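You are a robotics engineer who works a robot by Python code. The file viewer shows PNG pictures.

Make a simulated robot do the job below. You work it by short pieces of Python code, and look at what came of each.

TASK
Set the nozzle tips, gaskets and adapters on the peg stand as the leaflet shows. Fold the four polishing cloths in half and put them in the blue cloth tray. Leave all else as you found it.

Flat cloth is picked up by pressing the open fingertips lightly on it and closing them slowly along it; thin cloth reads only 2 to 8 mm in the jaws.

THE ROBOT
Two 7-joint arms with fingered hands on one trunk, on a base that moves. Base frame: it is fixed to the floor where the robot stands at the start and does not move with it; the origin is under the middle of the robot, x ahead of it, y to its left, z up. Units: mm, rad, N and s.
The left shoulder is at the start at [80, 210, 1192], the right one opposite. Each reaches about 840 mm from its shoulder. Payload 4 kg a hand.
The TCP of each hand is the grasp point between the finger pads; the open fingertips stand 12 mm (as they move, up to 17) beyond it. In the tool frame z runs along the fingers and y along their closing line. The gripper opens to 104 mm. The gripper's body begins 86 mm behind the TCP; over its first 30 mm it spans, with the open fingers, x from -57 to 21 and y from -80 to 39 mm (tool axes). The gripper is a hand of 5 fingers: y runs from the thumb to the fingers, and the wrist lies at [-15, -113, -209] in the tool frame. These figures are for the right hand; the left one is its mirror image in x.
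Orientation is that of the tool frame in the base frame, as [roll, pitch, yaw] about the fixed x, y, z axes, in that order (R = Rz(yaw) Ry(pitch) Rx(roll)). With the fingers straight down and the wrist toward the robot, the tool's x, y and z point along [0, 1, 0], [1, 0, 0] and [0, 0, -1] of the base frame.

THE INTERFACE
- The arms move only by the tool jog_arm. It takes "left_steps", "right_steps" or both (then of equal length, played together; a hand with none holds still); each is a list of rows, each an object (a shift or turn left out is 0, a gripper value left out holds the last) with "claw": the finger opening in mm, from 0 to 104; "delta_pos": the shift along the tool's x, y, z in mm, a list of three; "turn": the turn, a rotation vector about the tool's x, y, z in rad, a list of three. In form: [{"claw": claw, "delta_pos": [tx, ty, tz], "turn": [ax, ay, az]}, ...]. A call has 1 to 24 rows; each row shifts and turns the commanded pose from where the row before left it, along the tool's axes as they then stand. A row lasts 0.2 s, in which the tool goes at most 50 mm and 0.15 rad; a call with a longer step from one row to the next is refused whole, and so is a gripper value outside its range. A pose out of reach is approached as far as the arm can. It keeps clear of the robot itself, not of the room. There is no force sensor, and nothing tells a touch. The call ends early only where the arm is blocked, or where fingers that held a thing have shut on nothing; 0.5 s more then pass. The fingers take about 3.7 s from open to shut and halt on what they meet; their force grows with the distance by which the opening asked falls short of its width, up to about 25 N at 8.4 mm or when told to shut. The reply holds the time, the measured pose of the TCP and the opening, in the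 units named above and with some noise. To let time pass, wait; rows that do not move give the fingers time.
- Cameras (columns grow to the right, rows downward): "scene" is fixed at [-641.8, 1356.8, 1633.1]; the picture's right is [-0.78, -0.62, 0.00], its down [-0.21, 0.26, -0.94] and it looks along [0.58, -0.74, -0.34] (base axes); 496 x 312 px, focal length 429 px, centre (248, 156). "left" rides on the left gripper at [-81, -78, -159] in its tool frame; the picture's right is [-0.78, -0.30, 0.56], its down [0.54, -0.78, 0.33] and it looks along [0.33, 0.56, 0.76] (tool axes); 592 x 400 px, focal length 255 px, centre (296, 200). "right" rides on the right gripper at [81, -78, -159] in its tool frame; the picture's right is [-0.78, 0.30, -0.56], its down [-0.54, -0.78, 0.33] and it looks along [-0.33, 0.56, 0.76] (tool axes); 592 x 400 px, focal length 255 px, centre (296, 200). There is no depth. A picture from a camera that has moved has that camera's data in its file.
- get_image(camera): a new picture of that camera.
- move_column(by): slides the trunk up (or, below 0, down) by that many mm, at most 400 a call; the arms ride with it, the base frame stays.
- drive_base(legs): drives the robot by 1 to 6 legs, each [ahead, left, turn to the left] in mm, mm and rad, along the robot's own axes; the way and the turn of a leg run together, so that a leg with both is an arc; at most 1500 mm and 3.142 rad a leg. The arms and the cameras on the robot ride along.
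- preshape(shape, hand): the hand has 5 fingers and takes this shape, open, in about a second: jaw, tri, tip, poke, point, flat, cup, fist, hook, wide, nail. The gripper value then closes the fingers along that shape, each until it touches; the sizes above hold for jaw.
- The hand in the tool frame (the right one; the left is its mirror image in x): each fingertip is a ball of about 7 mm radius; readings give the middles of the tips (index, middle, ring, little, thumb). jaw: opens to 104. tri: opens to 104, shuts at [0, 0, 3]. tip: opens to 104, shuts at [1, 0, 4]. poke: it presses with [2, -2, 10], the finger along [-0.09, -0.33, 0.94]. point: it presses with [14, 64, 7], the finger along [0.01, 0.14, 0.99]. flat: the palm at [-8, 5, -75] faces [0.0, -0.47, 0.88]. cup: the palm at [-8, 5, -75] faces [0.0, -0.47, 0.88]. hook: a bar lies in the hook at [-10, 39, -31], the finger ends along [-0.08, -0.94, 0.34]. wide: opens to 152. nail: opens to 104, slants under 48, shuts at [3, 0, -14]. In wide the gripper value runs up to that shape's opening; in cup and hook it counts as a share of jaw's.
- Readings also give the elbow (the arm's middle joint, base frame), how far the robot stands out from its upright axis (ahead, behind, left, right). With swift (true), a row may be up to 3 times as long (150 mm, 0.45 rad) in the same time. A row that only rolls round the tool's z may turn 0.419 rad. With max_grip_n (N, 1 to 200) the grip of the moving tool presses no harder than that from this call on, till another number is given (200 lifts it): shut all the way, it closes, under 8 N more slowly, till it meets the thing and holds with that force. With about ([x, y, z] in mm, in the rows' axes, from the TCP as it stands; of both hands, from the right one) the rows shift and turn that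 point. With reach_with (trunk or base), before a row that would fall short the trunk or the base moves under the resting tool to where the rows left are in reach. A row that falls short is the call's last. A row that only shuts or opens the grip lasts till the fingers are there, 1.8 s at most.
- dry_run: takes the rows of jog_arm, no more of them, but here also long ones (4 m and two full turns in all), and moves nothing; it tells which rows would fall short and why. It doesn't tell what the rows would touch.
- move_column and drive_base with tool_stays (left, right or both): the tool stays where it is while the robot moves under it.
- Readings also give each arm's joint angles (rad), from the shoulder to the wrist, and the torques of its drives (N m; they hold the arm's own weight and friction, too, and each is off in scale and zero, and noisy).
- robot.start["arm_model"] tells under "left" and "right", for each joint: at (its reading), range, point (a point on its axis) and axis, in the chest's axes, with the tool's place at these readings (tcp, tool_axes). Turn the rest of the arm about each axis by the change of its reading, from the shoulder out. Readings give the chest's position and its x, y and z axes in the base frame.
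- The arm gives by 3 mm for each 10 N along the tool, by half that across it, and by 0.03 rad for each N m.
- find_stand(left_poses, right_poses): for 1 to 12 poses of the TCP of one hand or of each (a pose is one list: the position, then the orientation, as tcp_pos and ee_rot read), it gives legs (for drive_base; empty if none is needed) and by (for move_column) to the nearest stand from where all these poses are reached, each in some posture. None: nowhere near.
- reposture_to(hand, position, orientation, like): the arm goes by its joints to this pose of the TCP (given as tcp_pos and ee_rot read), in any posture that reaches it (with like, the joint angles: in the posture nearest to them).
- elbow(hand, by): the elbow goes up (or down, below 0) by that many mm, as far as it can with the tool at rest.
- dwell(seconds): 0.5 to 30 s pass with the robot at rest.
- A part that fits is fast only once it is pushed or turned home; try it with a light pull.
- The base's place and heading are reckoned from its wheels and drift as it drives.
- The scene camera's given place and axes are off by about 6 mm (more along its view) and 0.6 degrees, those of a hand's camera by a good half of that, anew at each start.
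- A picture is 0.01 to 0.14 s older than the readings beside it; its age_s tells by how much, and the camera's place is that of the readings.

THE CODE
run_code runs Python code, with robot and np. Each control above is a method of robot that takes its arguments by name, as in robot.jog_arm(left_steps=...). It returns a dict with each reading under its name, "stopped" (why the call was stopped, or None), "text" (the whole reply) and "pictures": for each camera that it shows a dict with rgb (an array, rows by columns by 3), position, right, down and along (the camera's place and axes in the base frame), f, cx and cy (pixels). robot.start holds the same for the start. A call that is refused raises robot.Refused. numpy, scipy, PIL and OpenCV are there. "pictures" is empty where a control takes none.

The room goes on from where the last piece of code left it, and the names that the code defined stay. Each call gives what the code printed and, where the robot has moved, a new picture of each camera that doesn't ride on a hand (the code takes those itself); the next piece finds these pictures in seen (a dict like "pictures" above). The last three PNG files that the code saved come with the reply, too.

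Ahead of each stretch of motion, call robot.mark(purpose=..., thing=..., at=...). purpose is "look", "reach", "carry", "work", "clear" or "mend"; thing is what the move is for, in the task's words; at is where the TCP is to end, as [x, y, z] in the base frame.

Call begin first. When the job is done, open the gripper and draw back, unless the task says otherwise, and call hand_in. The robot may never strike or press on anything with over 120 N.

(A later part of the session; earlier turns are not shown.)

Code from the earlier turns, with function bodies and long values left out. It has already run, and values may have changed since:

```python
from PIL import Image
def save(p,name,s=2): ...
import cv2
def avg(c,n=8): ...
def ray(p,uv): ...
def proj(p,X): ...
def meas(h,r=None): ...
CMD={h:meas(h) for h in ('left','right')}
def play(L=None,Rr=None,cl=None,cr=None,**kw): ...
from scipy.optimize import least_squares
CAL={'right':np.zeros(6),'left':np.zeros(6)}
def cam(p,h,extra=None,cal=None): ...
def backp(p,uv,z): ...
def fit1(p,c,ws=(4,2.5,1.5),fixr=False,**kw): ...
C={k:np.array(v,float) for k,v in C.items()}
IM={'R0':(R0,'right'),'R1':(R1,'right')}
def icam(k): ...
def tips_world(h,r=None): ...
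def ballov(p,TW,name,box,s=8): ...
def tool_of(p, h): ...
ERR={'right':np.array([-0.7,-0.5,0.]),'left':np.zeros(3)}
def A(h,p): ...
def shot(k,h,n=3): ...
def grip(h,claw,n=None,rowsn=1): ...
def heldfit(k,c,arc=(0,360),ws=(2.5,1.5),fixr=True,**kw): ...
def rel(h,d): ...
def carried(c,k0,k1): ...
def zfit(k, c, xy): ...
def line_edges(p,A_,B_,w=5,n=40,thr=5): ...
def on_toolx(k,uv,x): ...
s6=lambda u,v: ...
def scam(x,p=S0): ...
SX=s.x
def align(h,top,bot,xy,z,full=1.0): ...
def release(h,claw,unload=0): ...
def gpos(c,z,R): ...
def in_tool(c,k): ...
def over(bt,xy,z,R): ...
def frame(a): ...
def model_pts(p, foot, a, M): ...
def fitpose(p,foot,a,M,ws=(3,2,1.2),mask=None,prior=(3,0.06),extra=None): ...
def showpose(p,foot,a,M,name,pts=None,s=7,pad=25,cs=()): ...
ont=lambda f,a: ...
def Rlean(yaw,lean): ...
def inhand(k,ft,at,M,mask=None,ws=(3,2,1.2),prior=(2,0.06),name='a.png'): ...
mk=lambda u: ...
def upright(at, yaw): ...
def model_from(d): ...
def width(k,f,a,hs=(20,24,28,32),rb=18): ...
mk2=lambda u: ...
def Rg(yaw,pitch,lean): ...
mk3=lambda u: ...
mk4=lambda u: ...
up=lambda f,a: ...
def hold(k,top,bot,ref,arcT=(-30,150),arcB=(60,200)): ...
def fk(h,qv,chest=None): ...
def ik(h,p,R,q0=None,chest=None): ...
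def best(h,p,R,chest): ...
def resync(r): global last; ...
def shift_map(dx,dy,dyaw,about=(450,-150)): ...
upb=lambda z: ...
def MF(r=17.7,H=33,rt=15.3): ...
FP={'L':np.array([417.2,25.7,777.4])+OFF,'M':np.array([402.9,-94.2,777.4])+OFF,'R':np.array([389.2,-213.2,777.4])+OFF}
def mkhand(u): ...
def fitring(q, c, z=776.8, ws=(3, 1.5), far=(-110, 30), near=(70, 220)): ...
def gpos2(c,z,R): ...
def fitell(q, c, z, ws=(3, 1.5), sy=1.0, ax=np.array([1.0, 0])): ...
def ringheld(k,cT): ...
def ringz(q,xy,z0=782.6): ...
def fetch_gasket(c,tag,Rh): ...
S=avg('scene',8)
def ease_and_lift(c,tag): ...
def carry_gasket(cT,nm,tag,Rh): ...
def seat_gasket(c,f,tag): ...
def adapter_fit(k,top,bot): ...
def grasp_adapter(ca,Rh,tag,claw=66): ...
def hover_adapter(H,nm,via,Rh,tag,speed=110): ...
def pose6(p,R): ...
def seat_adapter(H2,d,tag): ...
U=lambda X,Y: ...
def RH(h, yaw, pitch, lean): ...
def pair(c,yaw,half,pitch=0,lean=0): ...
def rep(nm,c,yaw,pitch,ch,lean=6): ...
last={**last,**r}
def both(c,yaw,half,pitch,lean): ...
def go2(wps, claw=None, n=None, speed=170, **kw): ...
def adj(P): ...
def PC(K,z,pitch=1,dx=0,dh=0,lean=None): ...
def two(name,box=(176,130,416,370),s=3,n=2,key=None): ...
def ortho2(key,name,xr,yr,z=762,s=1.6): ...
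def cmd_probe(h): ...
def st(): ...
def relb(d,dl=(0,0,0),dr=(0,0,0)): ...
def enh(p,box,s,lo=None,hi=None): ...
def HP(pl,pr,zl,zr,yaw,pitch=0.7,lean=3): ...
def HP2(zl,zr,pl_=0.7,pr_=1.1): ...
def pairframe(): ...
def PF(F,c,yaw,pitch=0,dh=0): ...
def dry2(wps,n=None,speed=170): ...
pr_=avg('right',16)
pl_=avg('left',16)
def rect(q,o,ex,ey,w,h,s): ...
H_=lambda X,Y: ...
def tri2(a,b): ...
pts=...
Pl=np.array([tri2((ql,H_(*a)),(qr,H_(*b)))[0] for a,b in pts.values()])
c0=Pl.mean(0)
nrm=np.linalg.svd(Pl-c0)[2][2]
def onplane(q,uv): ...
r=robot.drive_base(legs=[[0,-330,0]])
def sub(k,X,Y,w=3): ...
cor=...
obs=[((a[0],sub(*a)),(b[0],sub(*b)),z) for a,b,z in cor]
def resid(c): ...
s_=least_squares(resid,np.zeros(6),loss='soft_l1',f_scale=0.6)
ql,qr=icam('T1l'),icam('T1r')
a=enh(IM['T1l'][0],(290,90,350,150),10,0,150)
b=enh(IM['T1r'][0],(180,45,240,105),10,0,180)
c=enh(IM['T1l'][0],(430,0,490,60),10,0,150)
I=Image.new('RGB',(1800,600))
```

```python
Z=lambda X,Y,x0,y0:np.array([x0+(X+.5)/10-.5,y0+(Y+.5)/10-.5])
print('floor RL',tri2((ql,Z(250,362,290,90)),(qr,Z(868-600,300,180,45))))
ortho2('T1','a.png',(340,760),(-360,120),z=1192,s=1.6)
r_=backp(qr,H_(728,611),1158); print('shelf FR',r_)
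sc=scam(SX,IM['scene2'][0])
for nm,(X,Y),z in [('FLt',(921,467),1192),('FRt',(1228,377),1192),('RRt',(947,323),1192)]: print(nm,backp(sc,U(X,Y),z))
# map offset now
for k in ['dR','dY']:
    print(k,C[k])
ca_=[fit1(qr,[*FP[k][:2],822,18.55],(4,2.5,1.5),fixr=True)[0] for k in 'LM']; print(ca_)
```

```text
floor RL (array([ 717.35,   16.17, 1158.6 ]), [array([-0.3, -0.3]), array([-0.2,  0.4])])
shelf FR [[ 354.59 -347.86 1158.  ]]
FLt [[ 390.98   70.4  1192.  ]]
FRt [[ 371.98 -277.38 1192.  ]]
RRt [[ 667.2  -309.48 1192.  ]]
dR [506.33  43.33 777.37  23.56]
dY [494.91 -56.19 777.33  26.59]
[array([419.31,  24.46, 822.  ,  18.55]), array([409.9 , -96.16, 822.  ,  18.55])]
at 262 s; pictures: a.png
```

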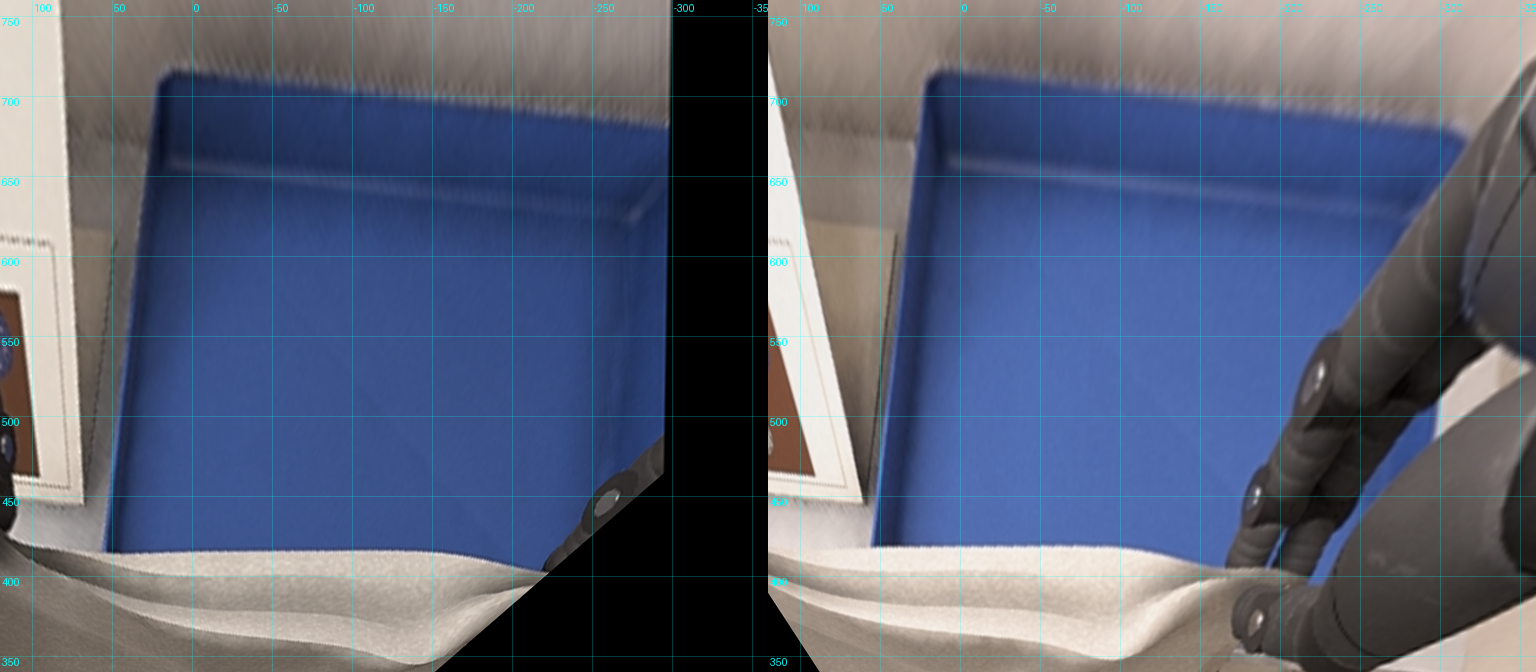

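```python
TR_=dict(c=np.array([540,-131.5]),yaw=-6.2,zf=1162.)
def TP(a,b,hgt):
    t=np.radians(TR_['yaw']); return np.r_[TR_['c']+a*np.array([np.cos(t),np.sin(t)])+b*np.array([-np.sin(t),np.cos(t)]),TR_['zf']+hgt]
F=pairframe(); print(F['yaw'],F['c'])
# F holds the hands pitched by 15 deg
def TW(a,b,hgt,pitch,dh=0): return PF(F,TP(a,b,hgt),TR_['yaw'],pitch-15,dh)
for a0 in (100,118):
    W=[TW(-190,30,158,18),TW(-90,-10,158,22),TW(a0-30,-15,135,27),TW(a0,-15,112,28)]
    dry2(W,speed=150)
sc=scam(SX,S); o,d=ray(sc,np.array([192.3,259.5])); print(o+d*(470-o[1])/d[1])
for h in ('left','right'):
    p,R=TW(118,-15,112,28)[h]; print(h,p,best(h,p,R,np.array(last['chest position'])))
```

```text
-5.802712690764431 [ 318.15  -11.25 1302.95]
14 every row is in reach

15 every row is in reach

[302.15 470.   781.18]
left [ 667.39  -51.48 1274.  ] (np.float64(0.012250155910274214), np.float64(0.2212748841577154), array([-0.29,  1.42, -1.07,  0.26,  0.44, -0.54,  0.72]), array([ 224.72,  161.88, 1406.26]))
right [ 643.99 -266.83 1274.  ] (np.float64(0.0032941691228082506), np.float64(0.8935646726603902), array([ 0.58,  1.27, -1.17,  0.93,  0.57, -0.67,  0.65]), array([ 165.09, -360.69, 1363.16]))
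at 262 s; pictures: scene
```

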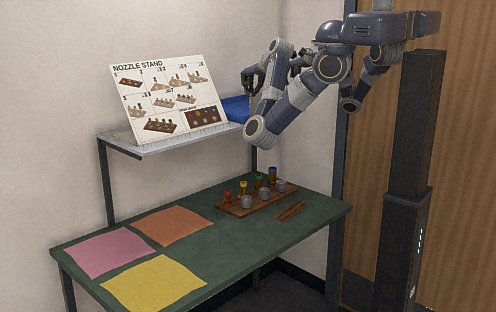

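```python
robot.mark(purpose='carry',thing='white polishing cloth',at=TP(-12,-15,14).round().tolist())
W=[TW(-205,85,163,17),TW(-110,5,165,21),TW(40,-15,152,27),TW(112,-15,126,29)]
r=go2(W,speed=150); st()
two('a.png',key='T2',box=(0,0,416,400),s=1.8)
s=avg('scene',6); Image.fromarray(s['rgb']).crop((190,50,320,140)).resize((1300,900),Image.LANCZOS).save('b.png')
```

```text
left tcp [ 663.   -55.9 1287.5] err [ 1.58 -5.06 -0.5 ] roterr(mrad) [ 2. -1. -0.] grip 7.5 elbow [218.0, 163.0, 1382.0]
right tcp [ 638.1 -269.5 1286.8] err [ 0.07 -3.32 -1.2 ] roterr(mrad) [5. 1. 3.] grip 7.8 elbow [160.0, -321.0, 1306.0]
t 265.6 stopped None chest [-138.8, 14.9, 1460.7]
left [ 1.6 -5.1 -0.5] [[673.1, -66.0, 1288.9], [673.5, -48.6, 1289.0], [659.6, -55.8, 1284.1]] [[-8.3, 10.9, 4.4], [8.9, 8.9, 2.8], [-0.4, -4.6, 1.4]]
right [ 0.1 -3.3 -1.2] [[649.6, -262.6, 1288.3], [646.9, -278.5, 1288.1], [633.6, -266.8, 1282.7]] [[8.3, 9.9, 4.1], [-7.8, 9.5, 2.9], [1.9, -6.2, 1.5]]
at 266 s; pictures: scene, a.png, b.png
```

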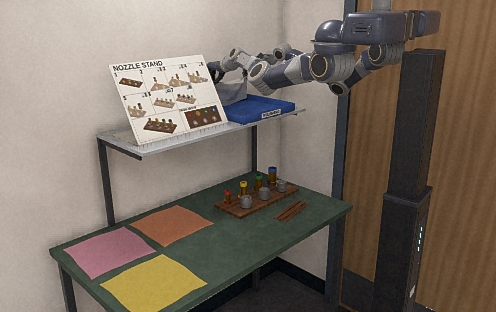

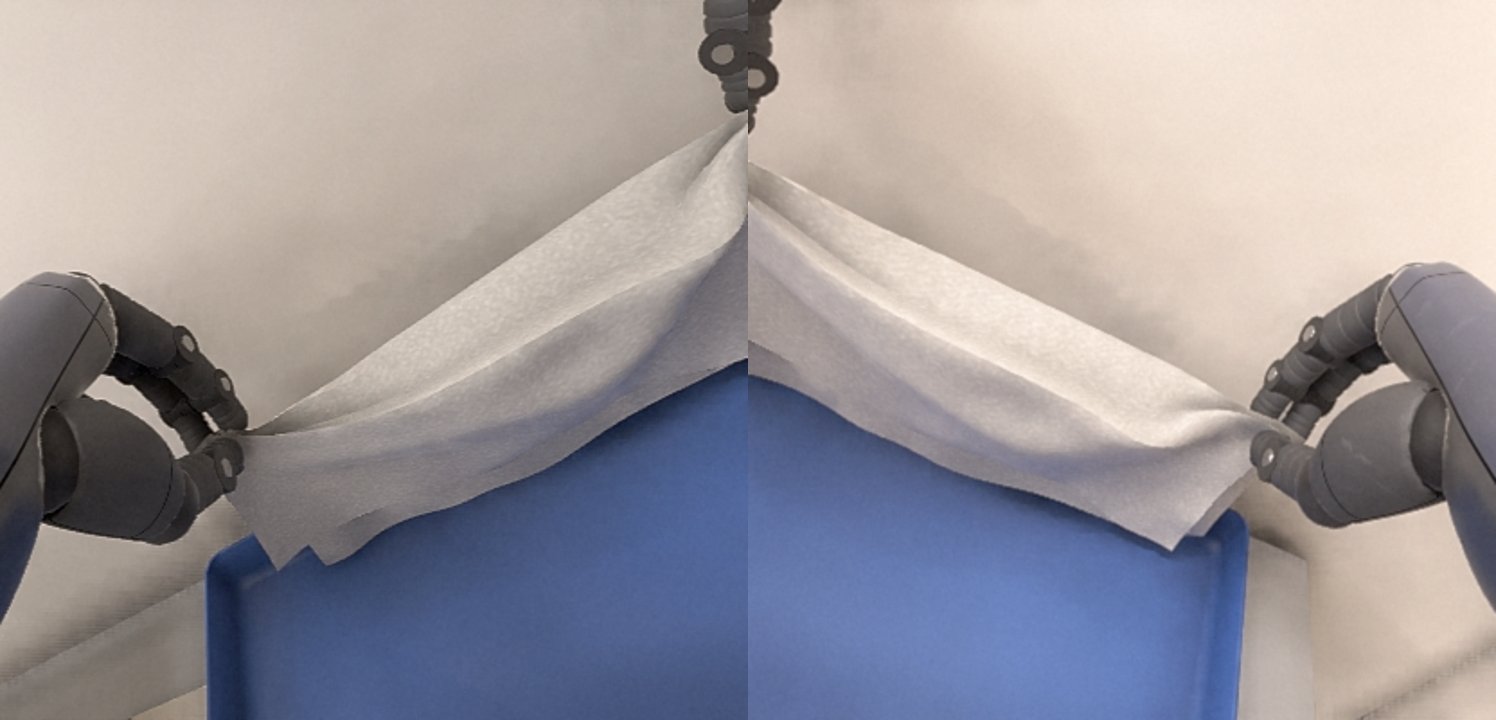

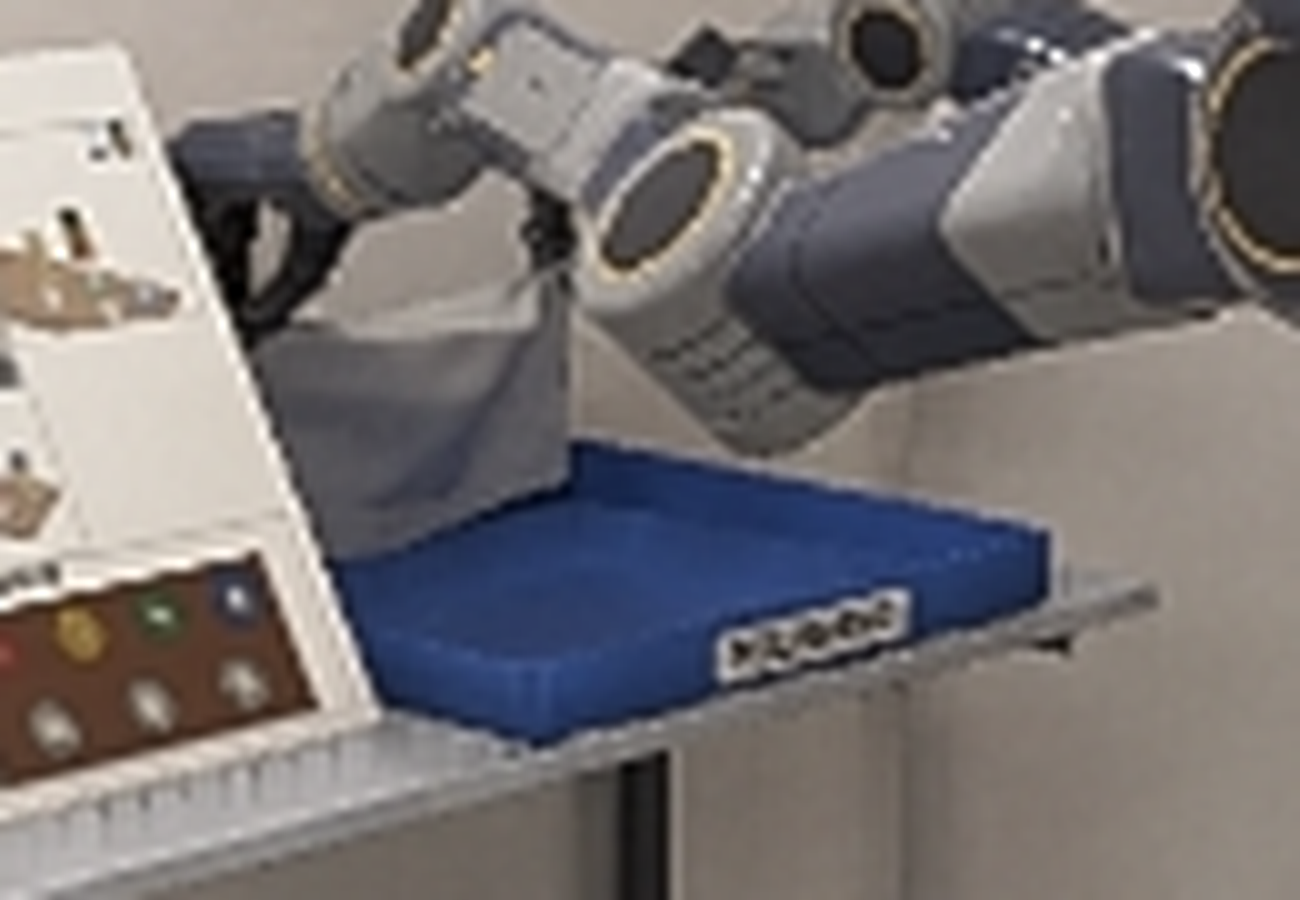

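```python
W=[TW(92,-13,112,29),TW(60,-12,94,29),TW(28,-11,68,29),TW(3,-10,42,29),TW(-13,-10,18,29)]
r=go2(W,speed=80); st()
two('a.png',key='T3',box=(0,0,416,400),s=1.8)
s=avg('scene',6); Image.fromarray(s['rgb']).crop((190,50,320,140)).resize((1300,900),Image.LANCZOS).save('b.png')
ortho2('T3','c.png',(340,760),(-360,120),z=1166,s=1.6)
```

```text
left tcp [ 537.6  -34.6 1180.3] err [-0.09 -2.23  0.3 ] roterr(mrad) [ 0. -1. -1.] grip 7.5 elbow [152.0, 243.0, 1253.0]
right tcp [ 514.  -249.7 1179.5] err [-0.3  -1.99 -0.5 ] roterr(mrad) [5. 1. 4.] grip 7.8 elbow [37.0, -299.0, 1198.1]
t 269.3 stopped None chest [-140.2, 15.3, 1460.3]
left [-0.1 -2.2  0.3] [[547.7, -44.7, 1181.7], [548.1, -27.3, 1181.8], [534.2, -34.5, 1176.9]] [[-8.3, 10.9, 4.4], [8.9, 8.9, 2.8], [-0.4, -4.6, 1.4]]
right [-0.3 -2.  -0.5] [[525.5, -242.8, 1181.0], [522.8, -258.7, 1180.8], [509.5, -247.0, 1175.4]] [[8.3, 9.9, 4.1], [-7.8, 9.5, 2.9], [1.9, -6.2, 1.5]]
at 270 s; pictures: scene, a.png, b.png, c.png
```

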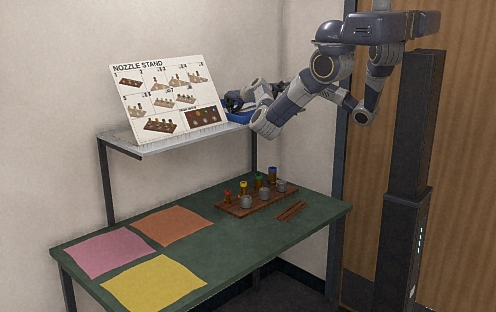

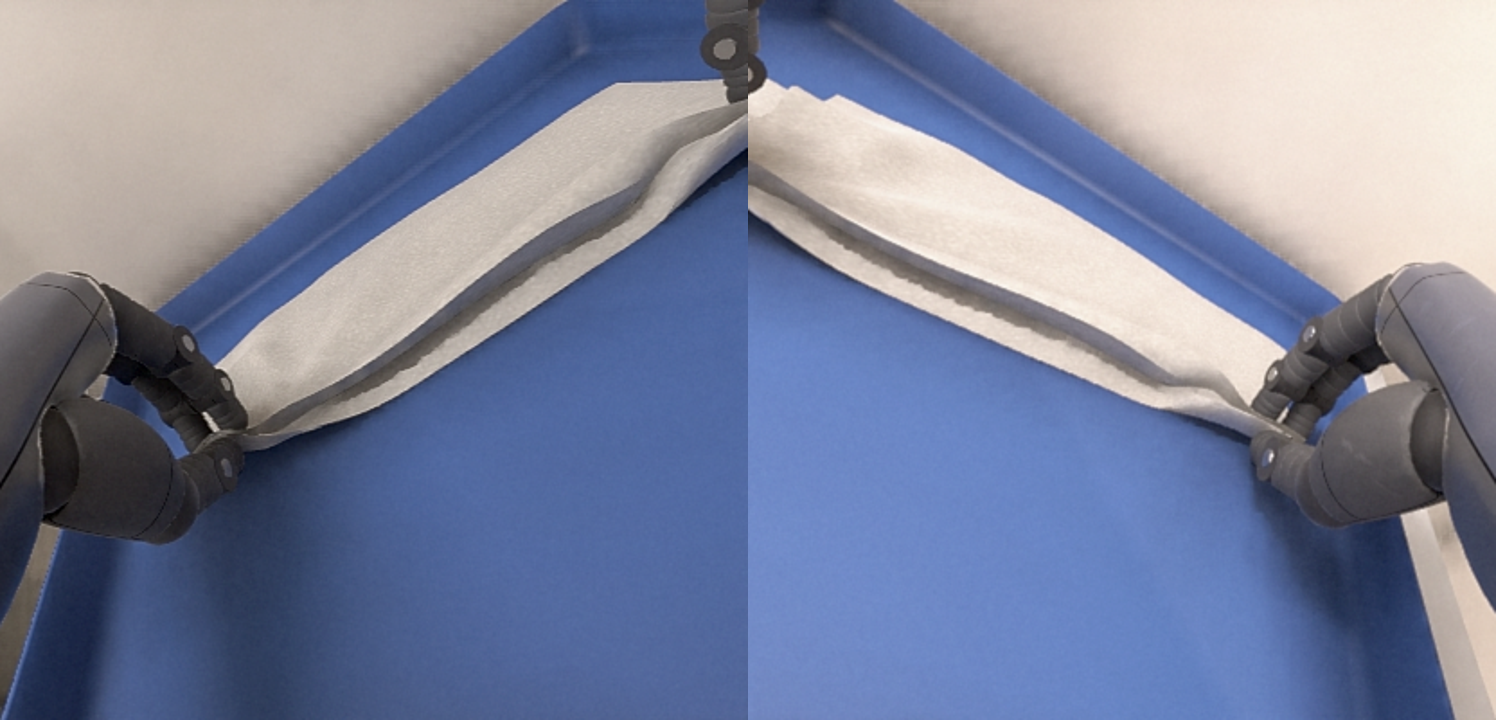

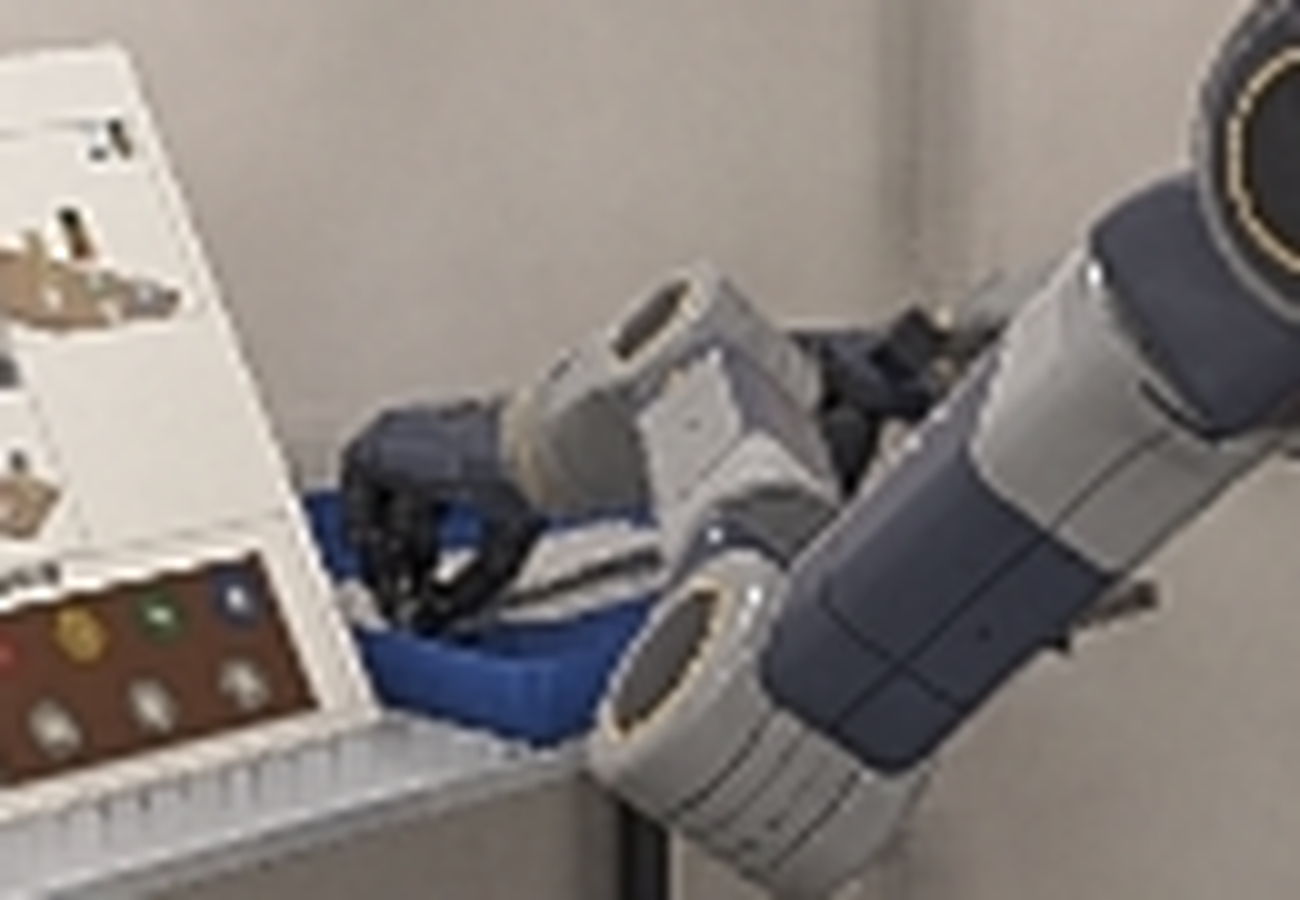

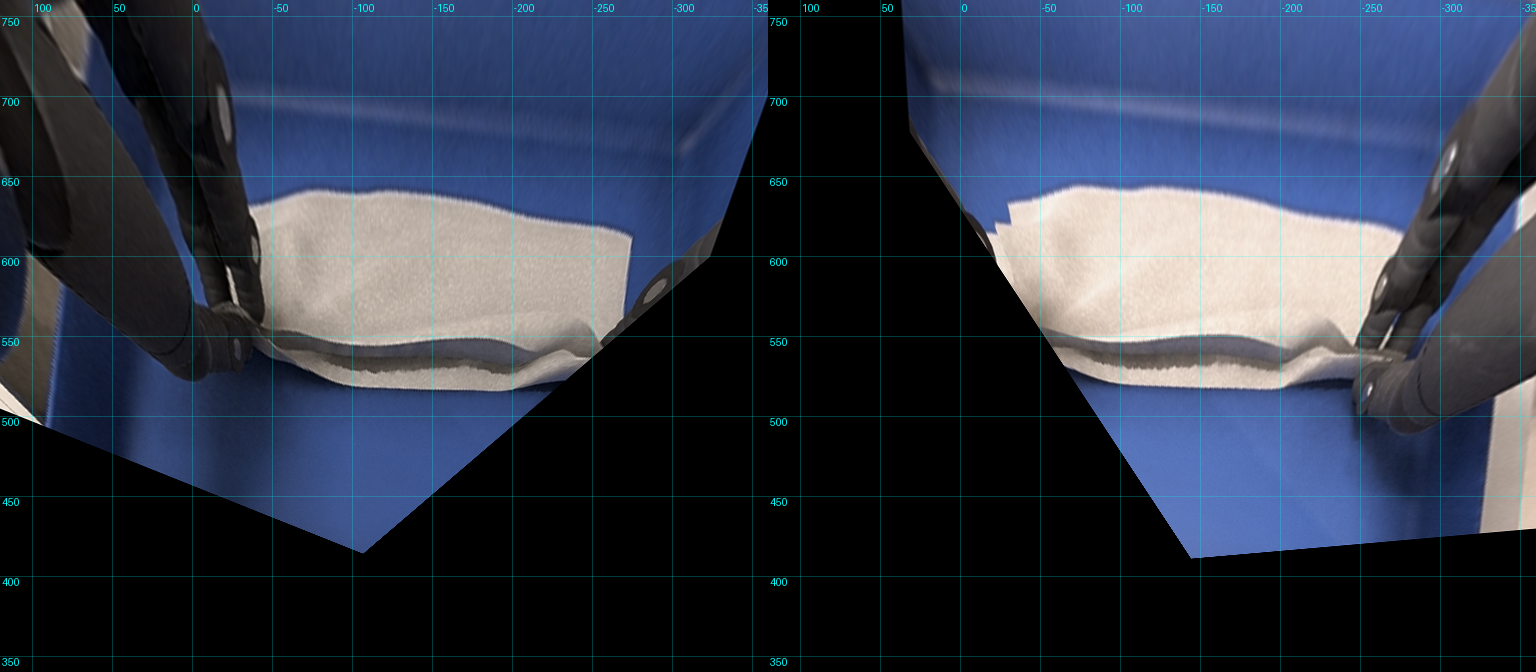

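```python
robot.mark(purpose='clear',thing='white polishing cloth',at=TP(-80,-5,120).round().tolist())
P=[TW(-14,-10,19.5,29),TW(-16,-10,21,29),TW(-17,-10,22,29),TW(-18,-10,22.5,29)]
r=play([p['left'] for p in P],[p['right'] for p in P],32,32); st()
W=[TW(-36,-10,36,27),TW(-60,-8,75,20),TW(-70,-5,120,10)]
r=go2(W,speed=110); st()
two('a.png',key='T4',box=(0,0,416,400),s=1.8)
ortho2('T4','c.png',(400,740),(-340,80),z=1166,s=1.9)
```

```text
left tcp [ 532.   -34.  1186.4] err [-0.72 -2.17  1.9 ] roterr(mrad) [-0. -3. -1.] grip 32.2 elbow [150.0, 244.0, 1251.0]
right tcp [ 508.9 -248.7 1185.9] err [-0.43 -1.53  1.4 ] roterr(mrad) [ 7. -1.  5.] grip 31.9 elbow [36.0, -302.0, 1198.0]
t 270.9 stopped None chest [-140.9, 15.6, 1460.2]
left [-0.7 -2.2  1.9] [[552.1, -46.4, 1193.6], [555.7, -28.4, 1192.8], [512.7, -31.0, 1172.4]] [[-9.0, 22.6, 4.1], [9.3, 22.9, 4.6], [0.1, -23.8, 3.2]]
right [-0.4 -1.5  1.4] [[531.7, -242.8, 1194.1], [530.0, -260.3, 1192.3], [490.8, -245.9, 1173.6]] [[9.0, 23.0, 3.5], [-8.7, 23.0, 4.2], [-0.1, -21.9, 2.4]]
left tcp [ 480.9  -24.4 1282.7] err [-0.67 -3.16  0.7 ] roterr(mrad) [ 3. -5. -1.] grip 32.8 elbow [196.0, 233.0, 1311.0]
right tcp [ 457.9 -238.5 1281.8] err [-0.27 -1.92 -0.2 ] roterr(mrad) [ 8.  3. -2.] grip 31.6 elbow [112.0, -339.0, 1265.0]
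t 273.1 stopped None chest [-139.9, 15.3, 1460.3]
left [-0.7 -3.2  0.7] [[502.2, -36.9, 1282.6], [505.4, -18.9, 1281.4], [458.0, -21.5, 1275.6]] [[-9.0, 22.6, 4.1], [9.3, 22.9, 4.6], [-0.4, -23.9, 3.4]]
right [-0.3 -1.9 -0.2] [[482.2, -232.9, 1282.3], [479.8, -250.3, 1280.5], [434.6, -234.9, 1274.4]] [[9.0, 23.0, 3.5], [-8.7, 23.0, 4.2], [-0.2, -24.4, 3.8]]
at 273 s; pictures: scene, a.png, c.png
```

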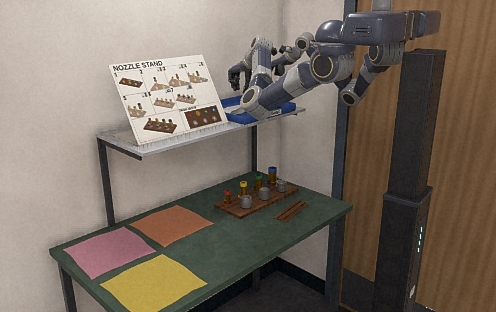

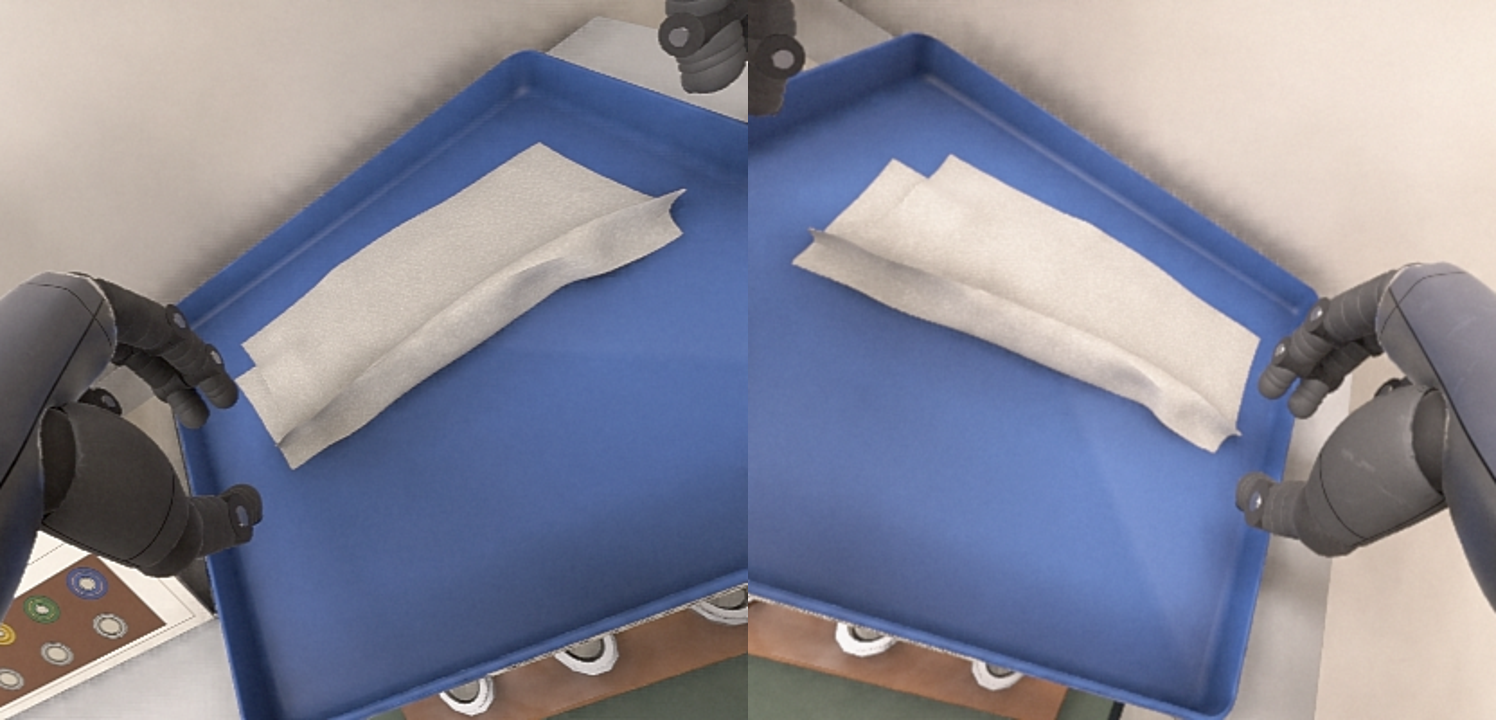

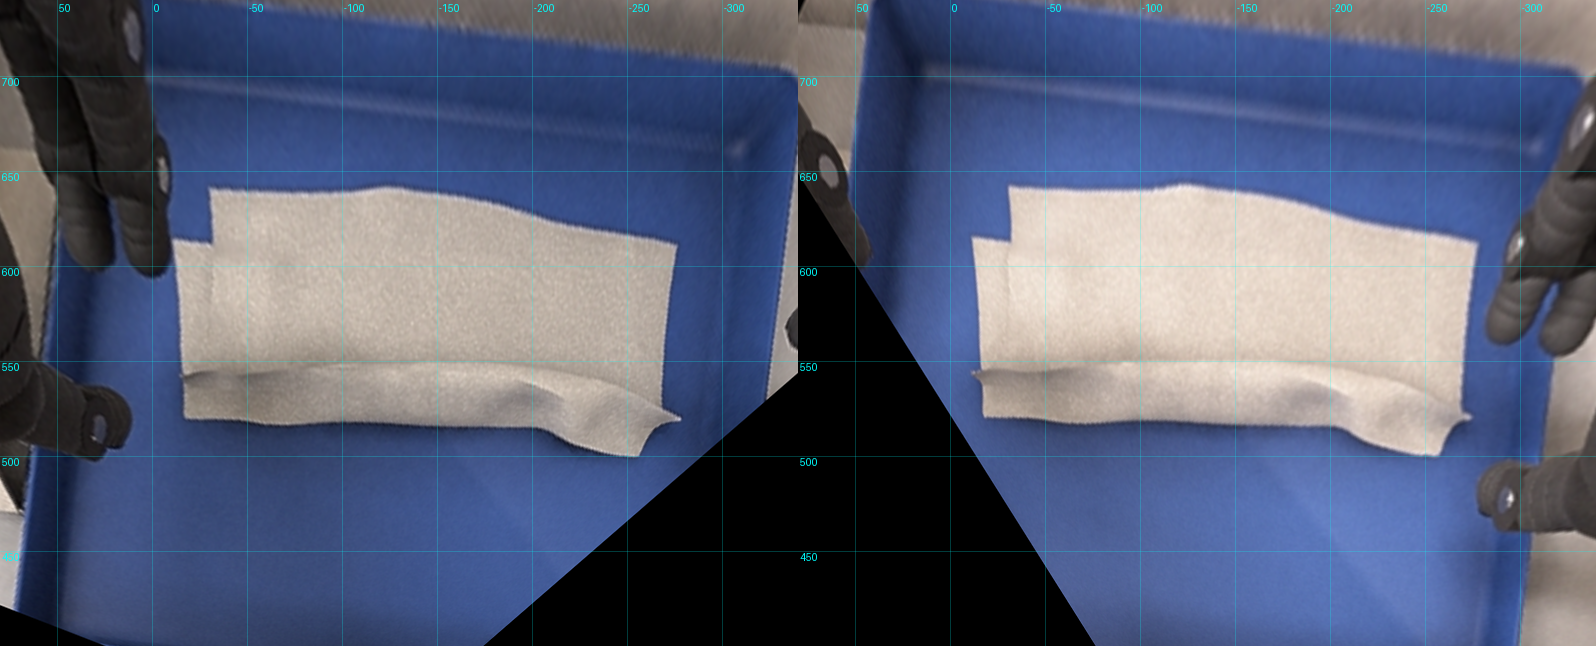

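```python
ql,qr=icam('T4l'),icam('T4r')
Lp_=lambda X,Y:np.array([176+(X+.5)/1.8-.5,(Y+.5)/1.8-.5]); Rp_=lambda X,Y:np.array([(X-748+.5)/1.8-.5,(Y+.5)/1.8-.5])
for nm,a,b in [('ridge L',(277,446),(809,229)),('ridge R',(687,189),(1241,434)),('crease L',(293,469),(793,263)),('crease R',(683,233),(1215,453)),('top L',(242,346),(950,154)),('bot L',(235,379),(894,159)),('top R',(541,142),(1260,338))]:
    print(nm,tri2((ql,Lp_(*a)),(qr,Rp_(*b))))
p=avg('right',10); q=avg('left',10)
enh(p,(15,70,135,190),8,60,240).save('a.png'); enh(q,(490,60,580,150),10,40,220).save('b.png')
```

```text
ridge L (array([ 533.56,  -18.69, 1179.15]), [array([-0.4, -0.6]), array([-0.5,  0.8])])
ridge R (array([ 510.34, -266.46, 1182.16]), [array([-0.6, -0.5]), array([-0.2,  0.5])])
crease L (array([ 522.41,  -16.58, 1162.95]), [array([-0.2, -0.3]), array([-0.2,  0.4])])
crease R (array([ 503.03, -259.68, 1160.18]), [array([-0., -0.]), array([-0.,  0.])])
top L (array([ 644.37,  -28.96, 1161.85]), [array([-0.4, -0.6]), array([-0.4,  0.8])])
bot L (array([ 617.62,  -10.53, 1162.89]), [array([-0.1, -0.2]), array([-0.1,  0.3])])
top R (array([ 611.38, -276.92, 1165.78]), [array([-0.4, -0.5]), array([-0.3,  0.5])])
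at 273 s; pictures: a.png, b.png
```

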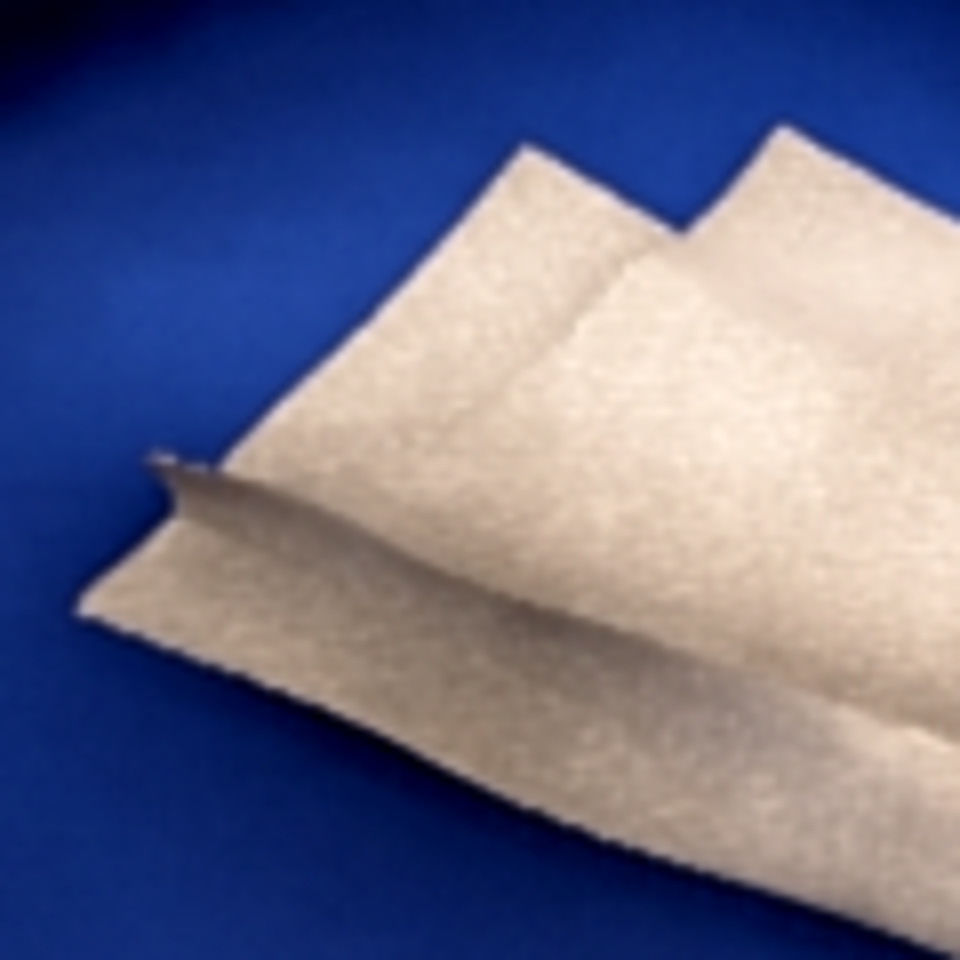

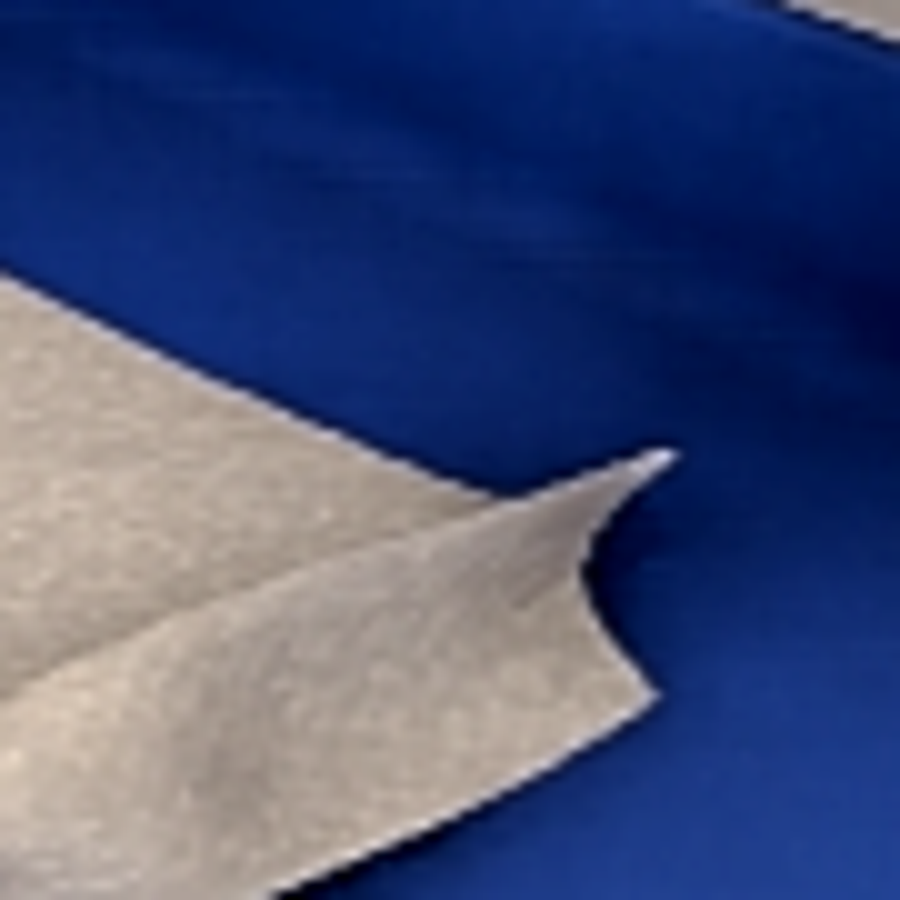

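```python
def thumb_pose(h,a,b,z,pitch,lean=3,yaw=-6.2):
    R=RH(h,yaw,pitch,lean); t=np.array(last[h+'_fingertips'][4]); p=TP(a,b,0); p[2]=z
    return (p-R@t-ERR[h],R)
for h in ('left','right'): ERR[h]=meas(h)[0]-CMD[h][0]
def TH(al,bl,zl,ar,br,zr,pitch=12): return {'left':thumb_pose('left',al,bl,zl,pitch),'right':thumb_pose('right',ar,br,zr,pitch)}
robot.mark(purpose='work',thing='white polishing cloth',at=TP(40,-12,20).round().tolist())
W=[TH(8,94,1215,10,-118,1215),TH(20,93,1190,21,-118,1190),TH(20,93,1180,21,-118,1180)]
if dry2(W,speed=120):
    r=go2(W,speed=120); st(); e0={h:meas(h)[0]-CMD[h][0] for h in ('left','right')}; ERR.update(e0)
    r=go2([TH(20,93,1173.5,21,-118,1173.5)],n=3); st()
    two('a.png',key='T5',box=(0,0,416,400),s=1.8)
```

```text
8 every row is in reach

left tcp [ 592.8  -43.3 1188.2] err [-0.4  -3.38  0.63] roterr(mrad) [ 6.  3. -2.] grip 32.8 elbow [203.0, 183.0, 1331.0]
right tcp [ 570.6 -254.  1188.4] err [-0.75 -2.35 -0.6 ] roterr(mrad) [ 5. -2. -1.] grip 31.6 elbow [132.0, -318.0, 1268.0]
t 275.2 stopped None chest [-139.5, 15.1, 1459.4]
left [-0.4 -3.4  0.6] [[614.5, -55.0, 1189.2], [617.1, -36.9, 1187.9], [570.2, -41.3, 1180.0]] [[-9.0, 22.6, 4.1], [9.3, 22.9, 4.6], [-0.4, -23.9, 3.4]]
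right [-0.7 -2.3 -0.6] [[594.6, -247.4, 1190.3], [593.0, -265.0, 1188.6], [547.7, -251.5, 1179.6]] [[9.0, 23.0, 3.5], [-8.7, 23.0, 4.2], [-0.2, -24.4, 3.8]]
left tcp [ 592.3  -43.  1182. ] err [-0.63 -3.3   0.86] roterr(mrad) [ 6.  2. -1.] grip 32.8 elbow [202.0, 182.0, 1329.0]
right tcp [ 571.  -252.7 1183.2] err [-0.82 -1.48  0.31] roterr(mrad) [ 5. -0. -0.] grip 31.3 elbow [132.0, -316.0, 1267.0]
t 276.3 stopped None chest [-140.3, 15.3, 1459.4]
left [-0.6 -3.3  0.9] [[614.0, -54.6, 1183.0], [616.6, -36.6, 1181.8], [570.6, -40.6, 1174.6]] [[-9.0, 22.6, 4.1], [9.3, 22.9, 4.6], [0.1, -22.9, 2.8]]
right [-0.8 -1.5  0.3] [[595.0, -246.1, 1185.1], [593.4, -263.7, 1183.4], [549.9, -250.8, 1175.7]] [[9.0, 23.0, 3.5], [-8.7, 23.0, 4.2], [-0.6, -22.3, 2.9]]
at 276 s; pictures: scene, a.png
```

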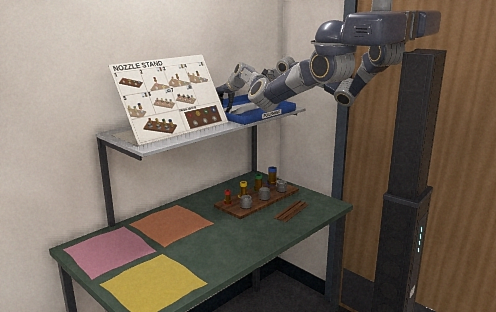

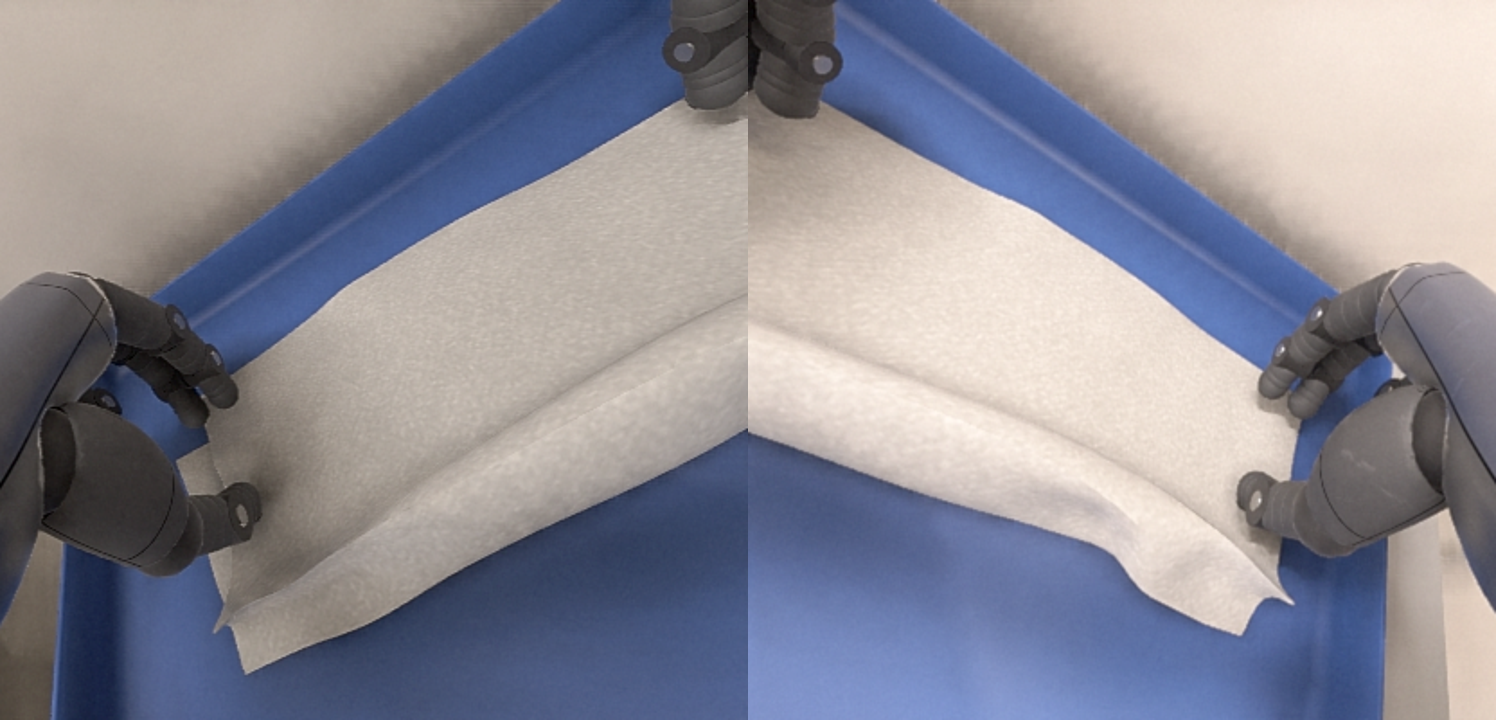

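```python
def shift2(dl,dr):
    t=np.radians(TR_['yaw']); M=np.array([[np.cos(t),-np.sin(t),0],[np.sin(t),np.cos(t),0],[0,0,1]])
    return {'left':(CMD['left'][0]+M@np.array(dl,float),CMD['left'][1]),'right':(CMD['right'][0]+M@np.array(dr,float),CMD['right'][1])}
r=go2([shift2((-2,1,-0.9),(-1,0.3,-0.2)),shift2((-23,11,-0.9),(-11,4,-0.2))],n=5); st()
two('a.png',key='T6',box=(0,0,416,400),s=1.8)
ortho2('T6','c.png',(460,700),(-320,40),z=1163,s=2.2)
```

```text
left tcp [ 570.2  -29.2 1182.3] err [-1.05 -2.92  2.06] roterr(mrad) [ 4.  3. -1.] grip 31.0 elbow [194.0, 209.0, 1309.0]
right tcp [ 561.2 -248.1 1182.8] err [-0.12 -2.04  0.11] roterr(mrad) [ 5. -0. -0.] grip 32.2 elbow [125.0, -316.0, 1261.0]
t 277.8 stopped None chest [-140.3, 15.2, 1459.5]
left [-1.1 -2.9  2.1] [[591.9, -40.8, 1183.4], [594.5, -22.8, 1182.0], [548.3, -27.3, 1174.7]] [[-9.0, 22.6, 4.1], [9.3, 22.9, 4.6], [-0.4, -23.1, 3.0]]
right [-0.1 -2.   0.1] [[585.2, -241.5, 1184.7], [583.6, -259.1, 1183.0], [538.5, -244.8, 1174.5]] [[9.0, 23.0, 3.5], [-8.7, 23.0, 4.2], [0.6, -24.2, 3.4]]
at 278 s; pictures: scene, a.png, c.png
```

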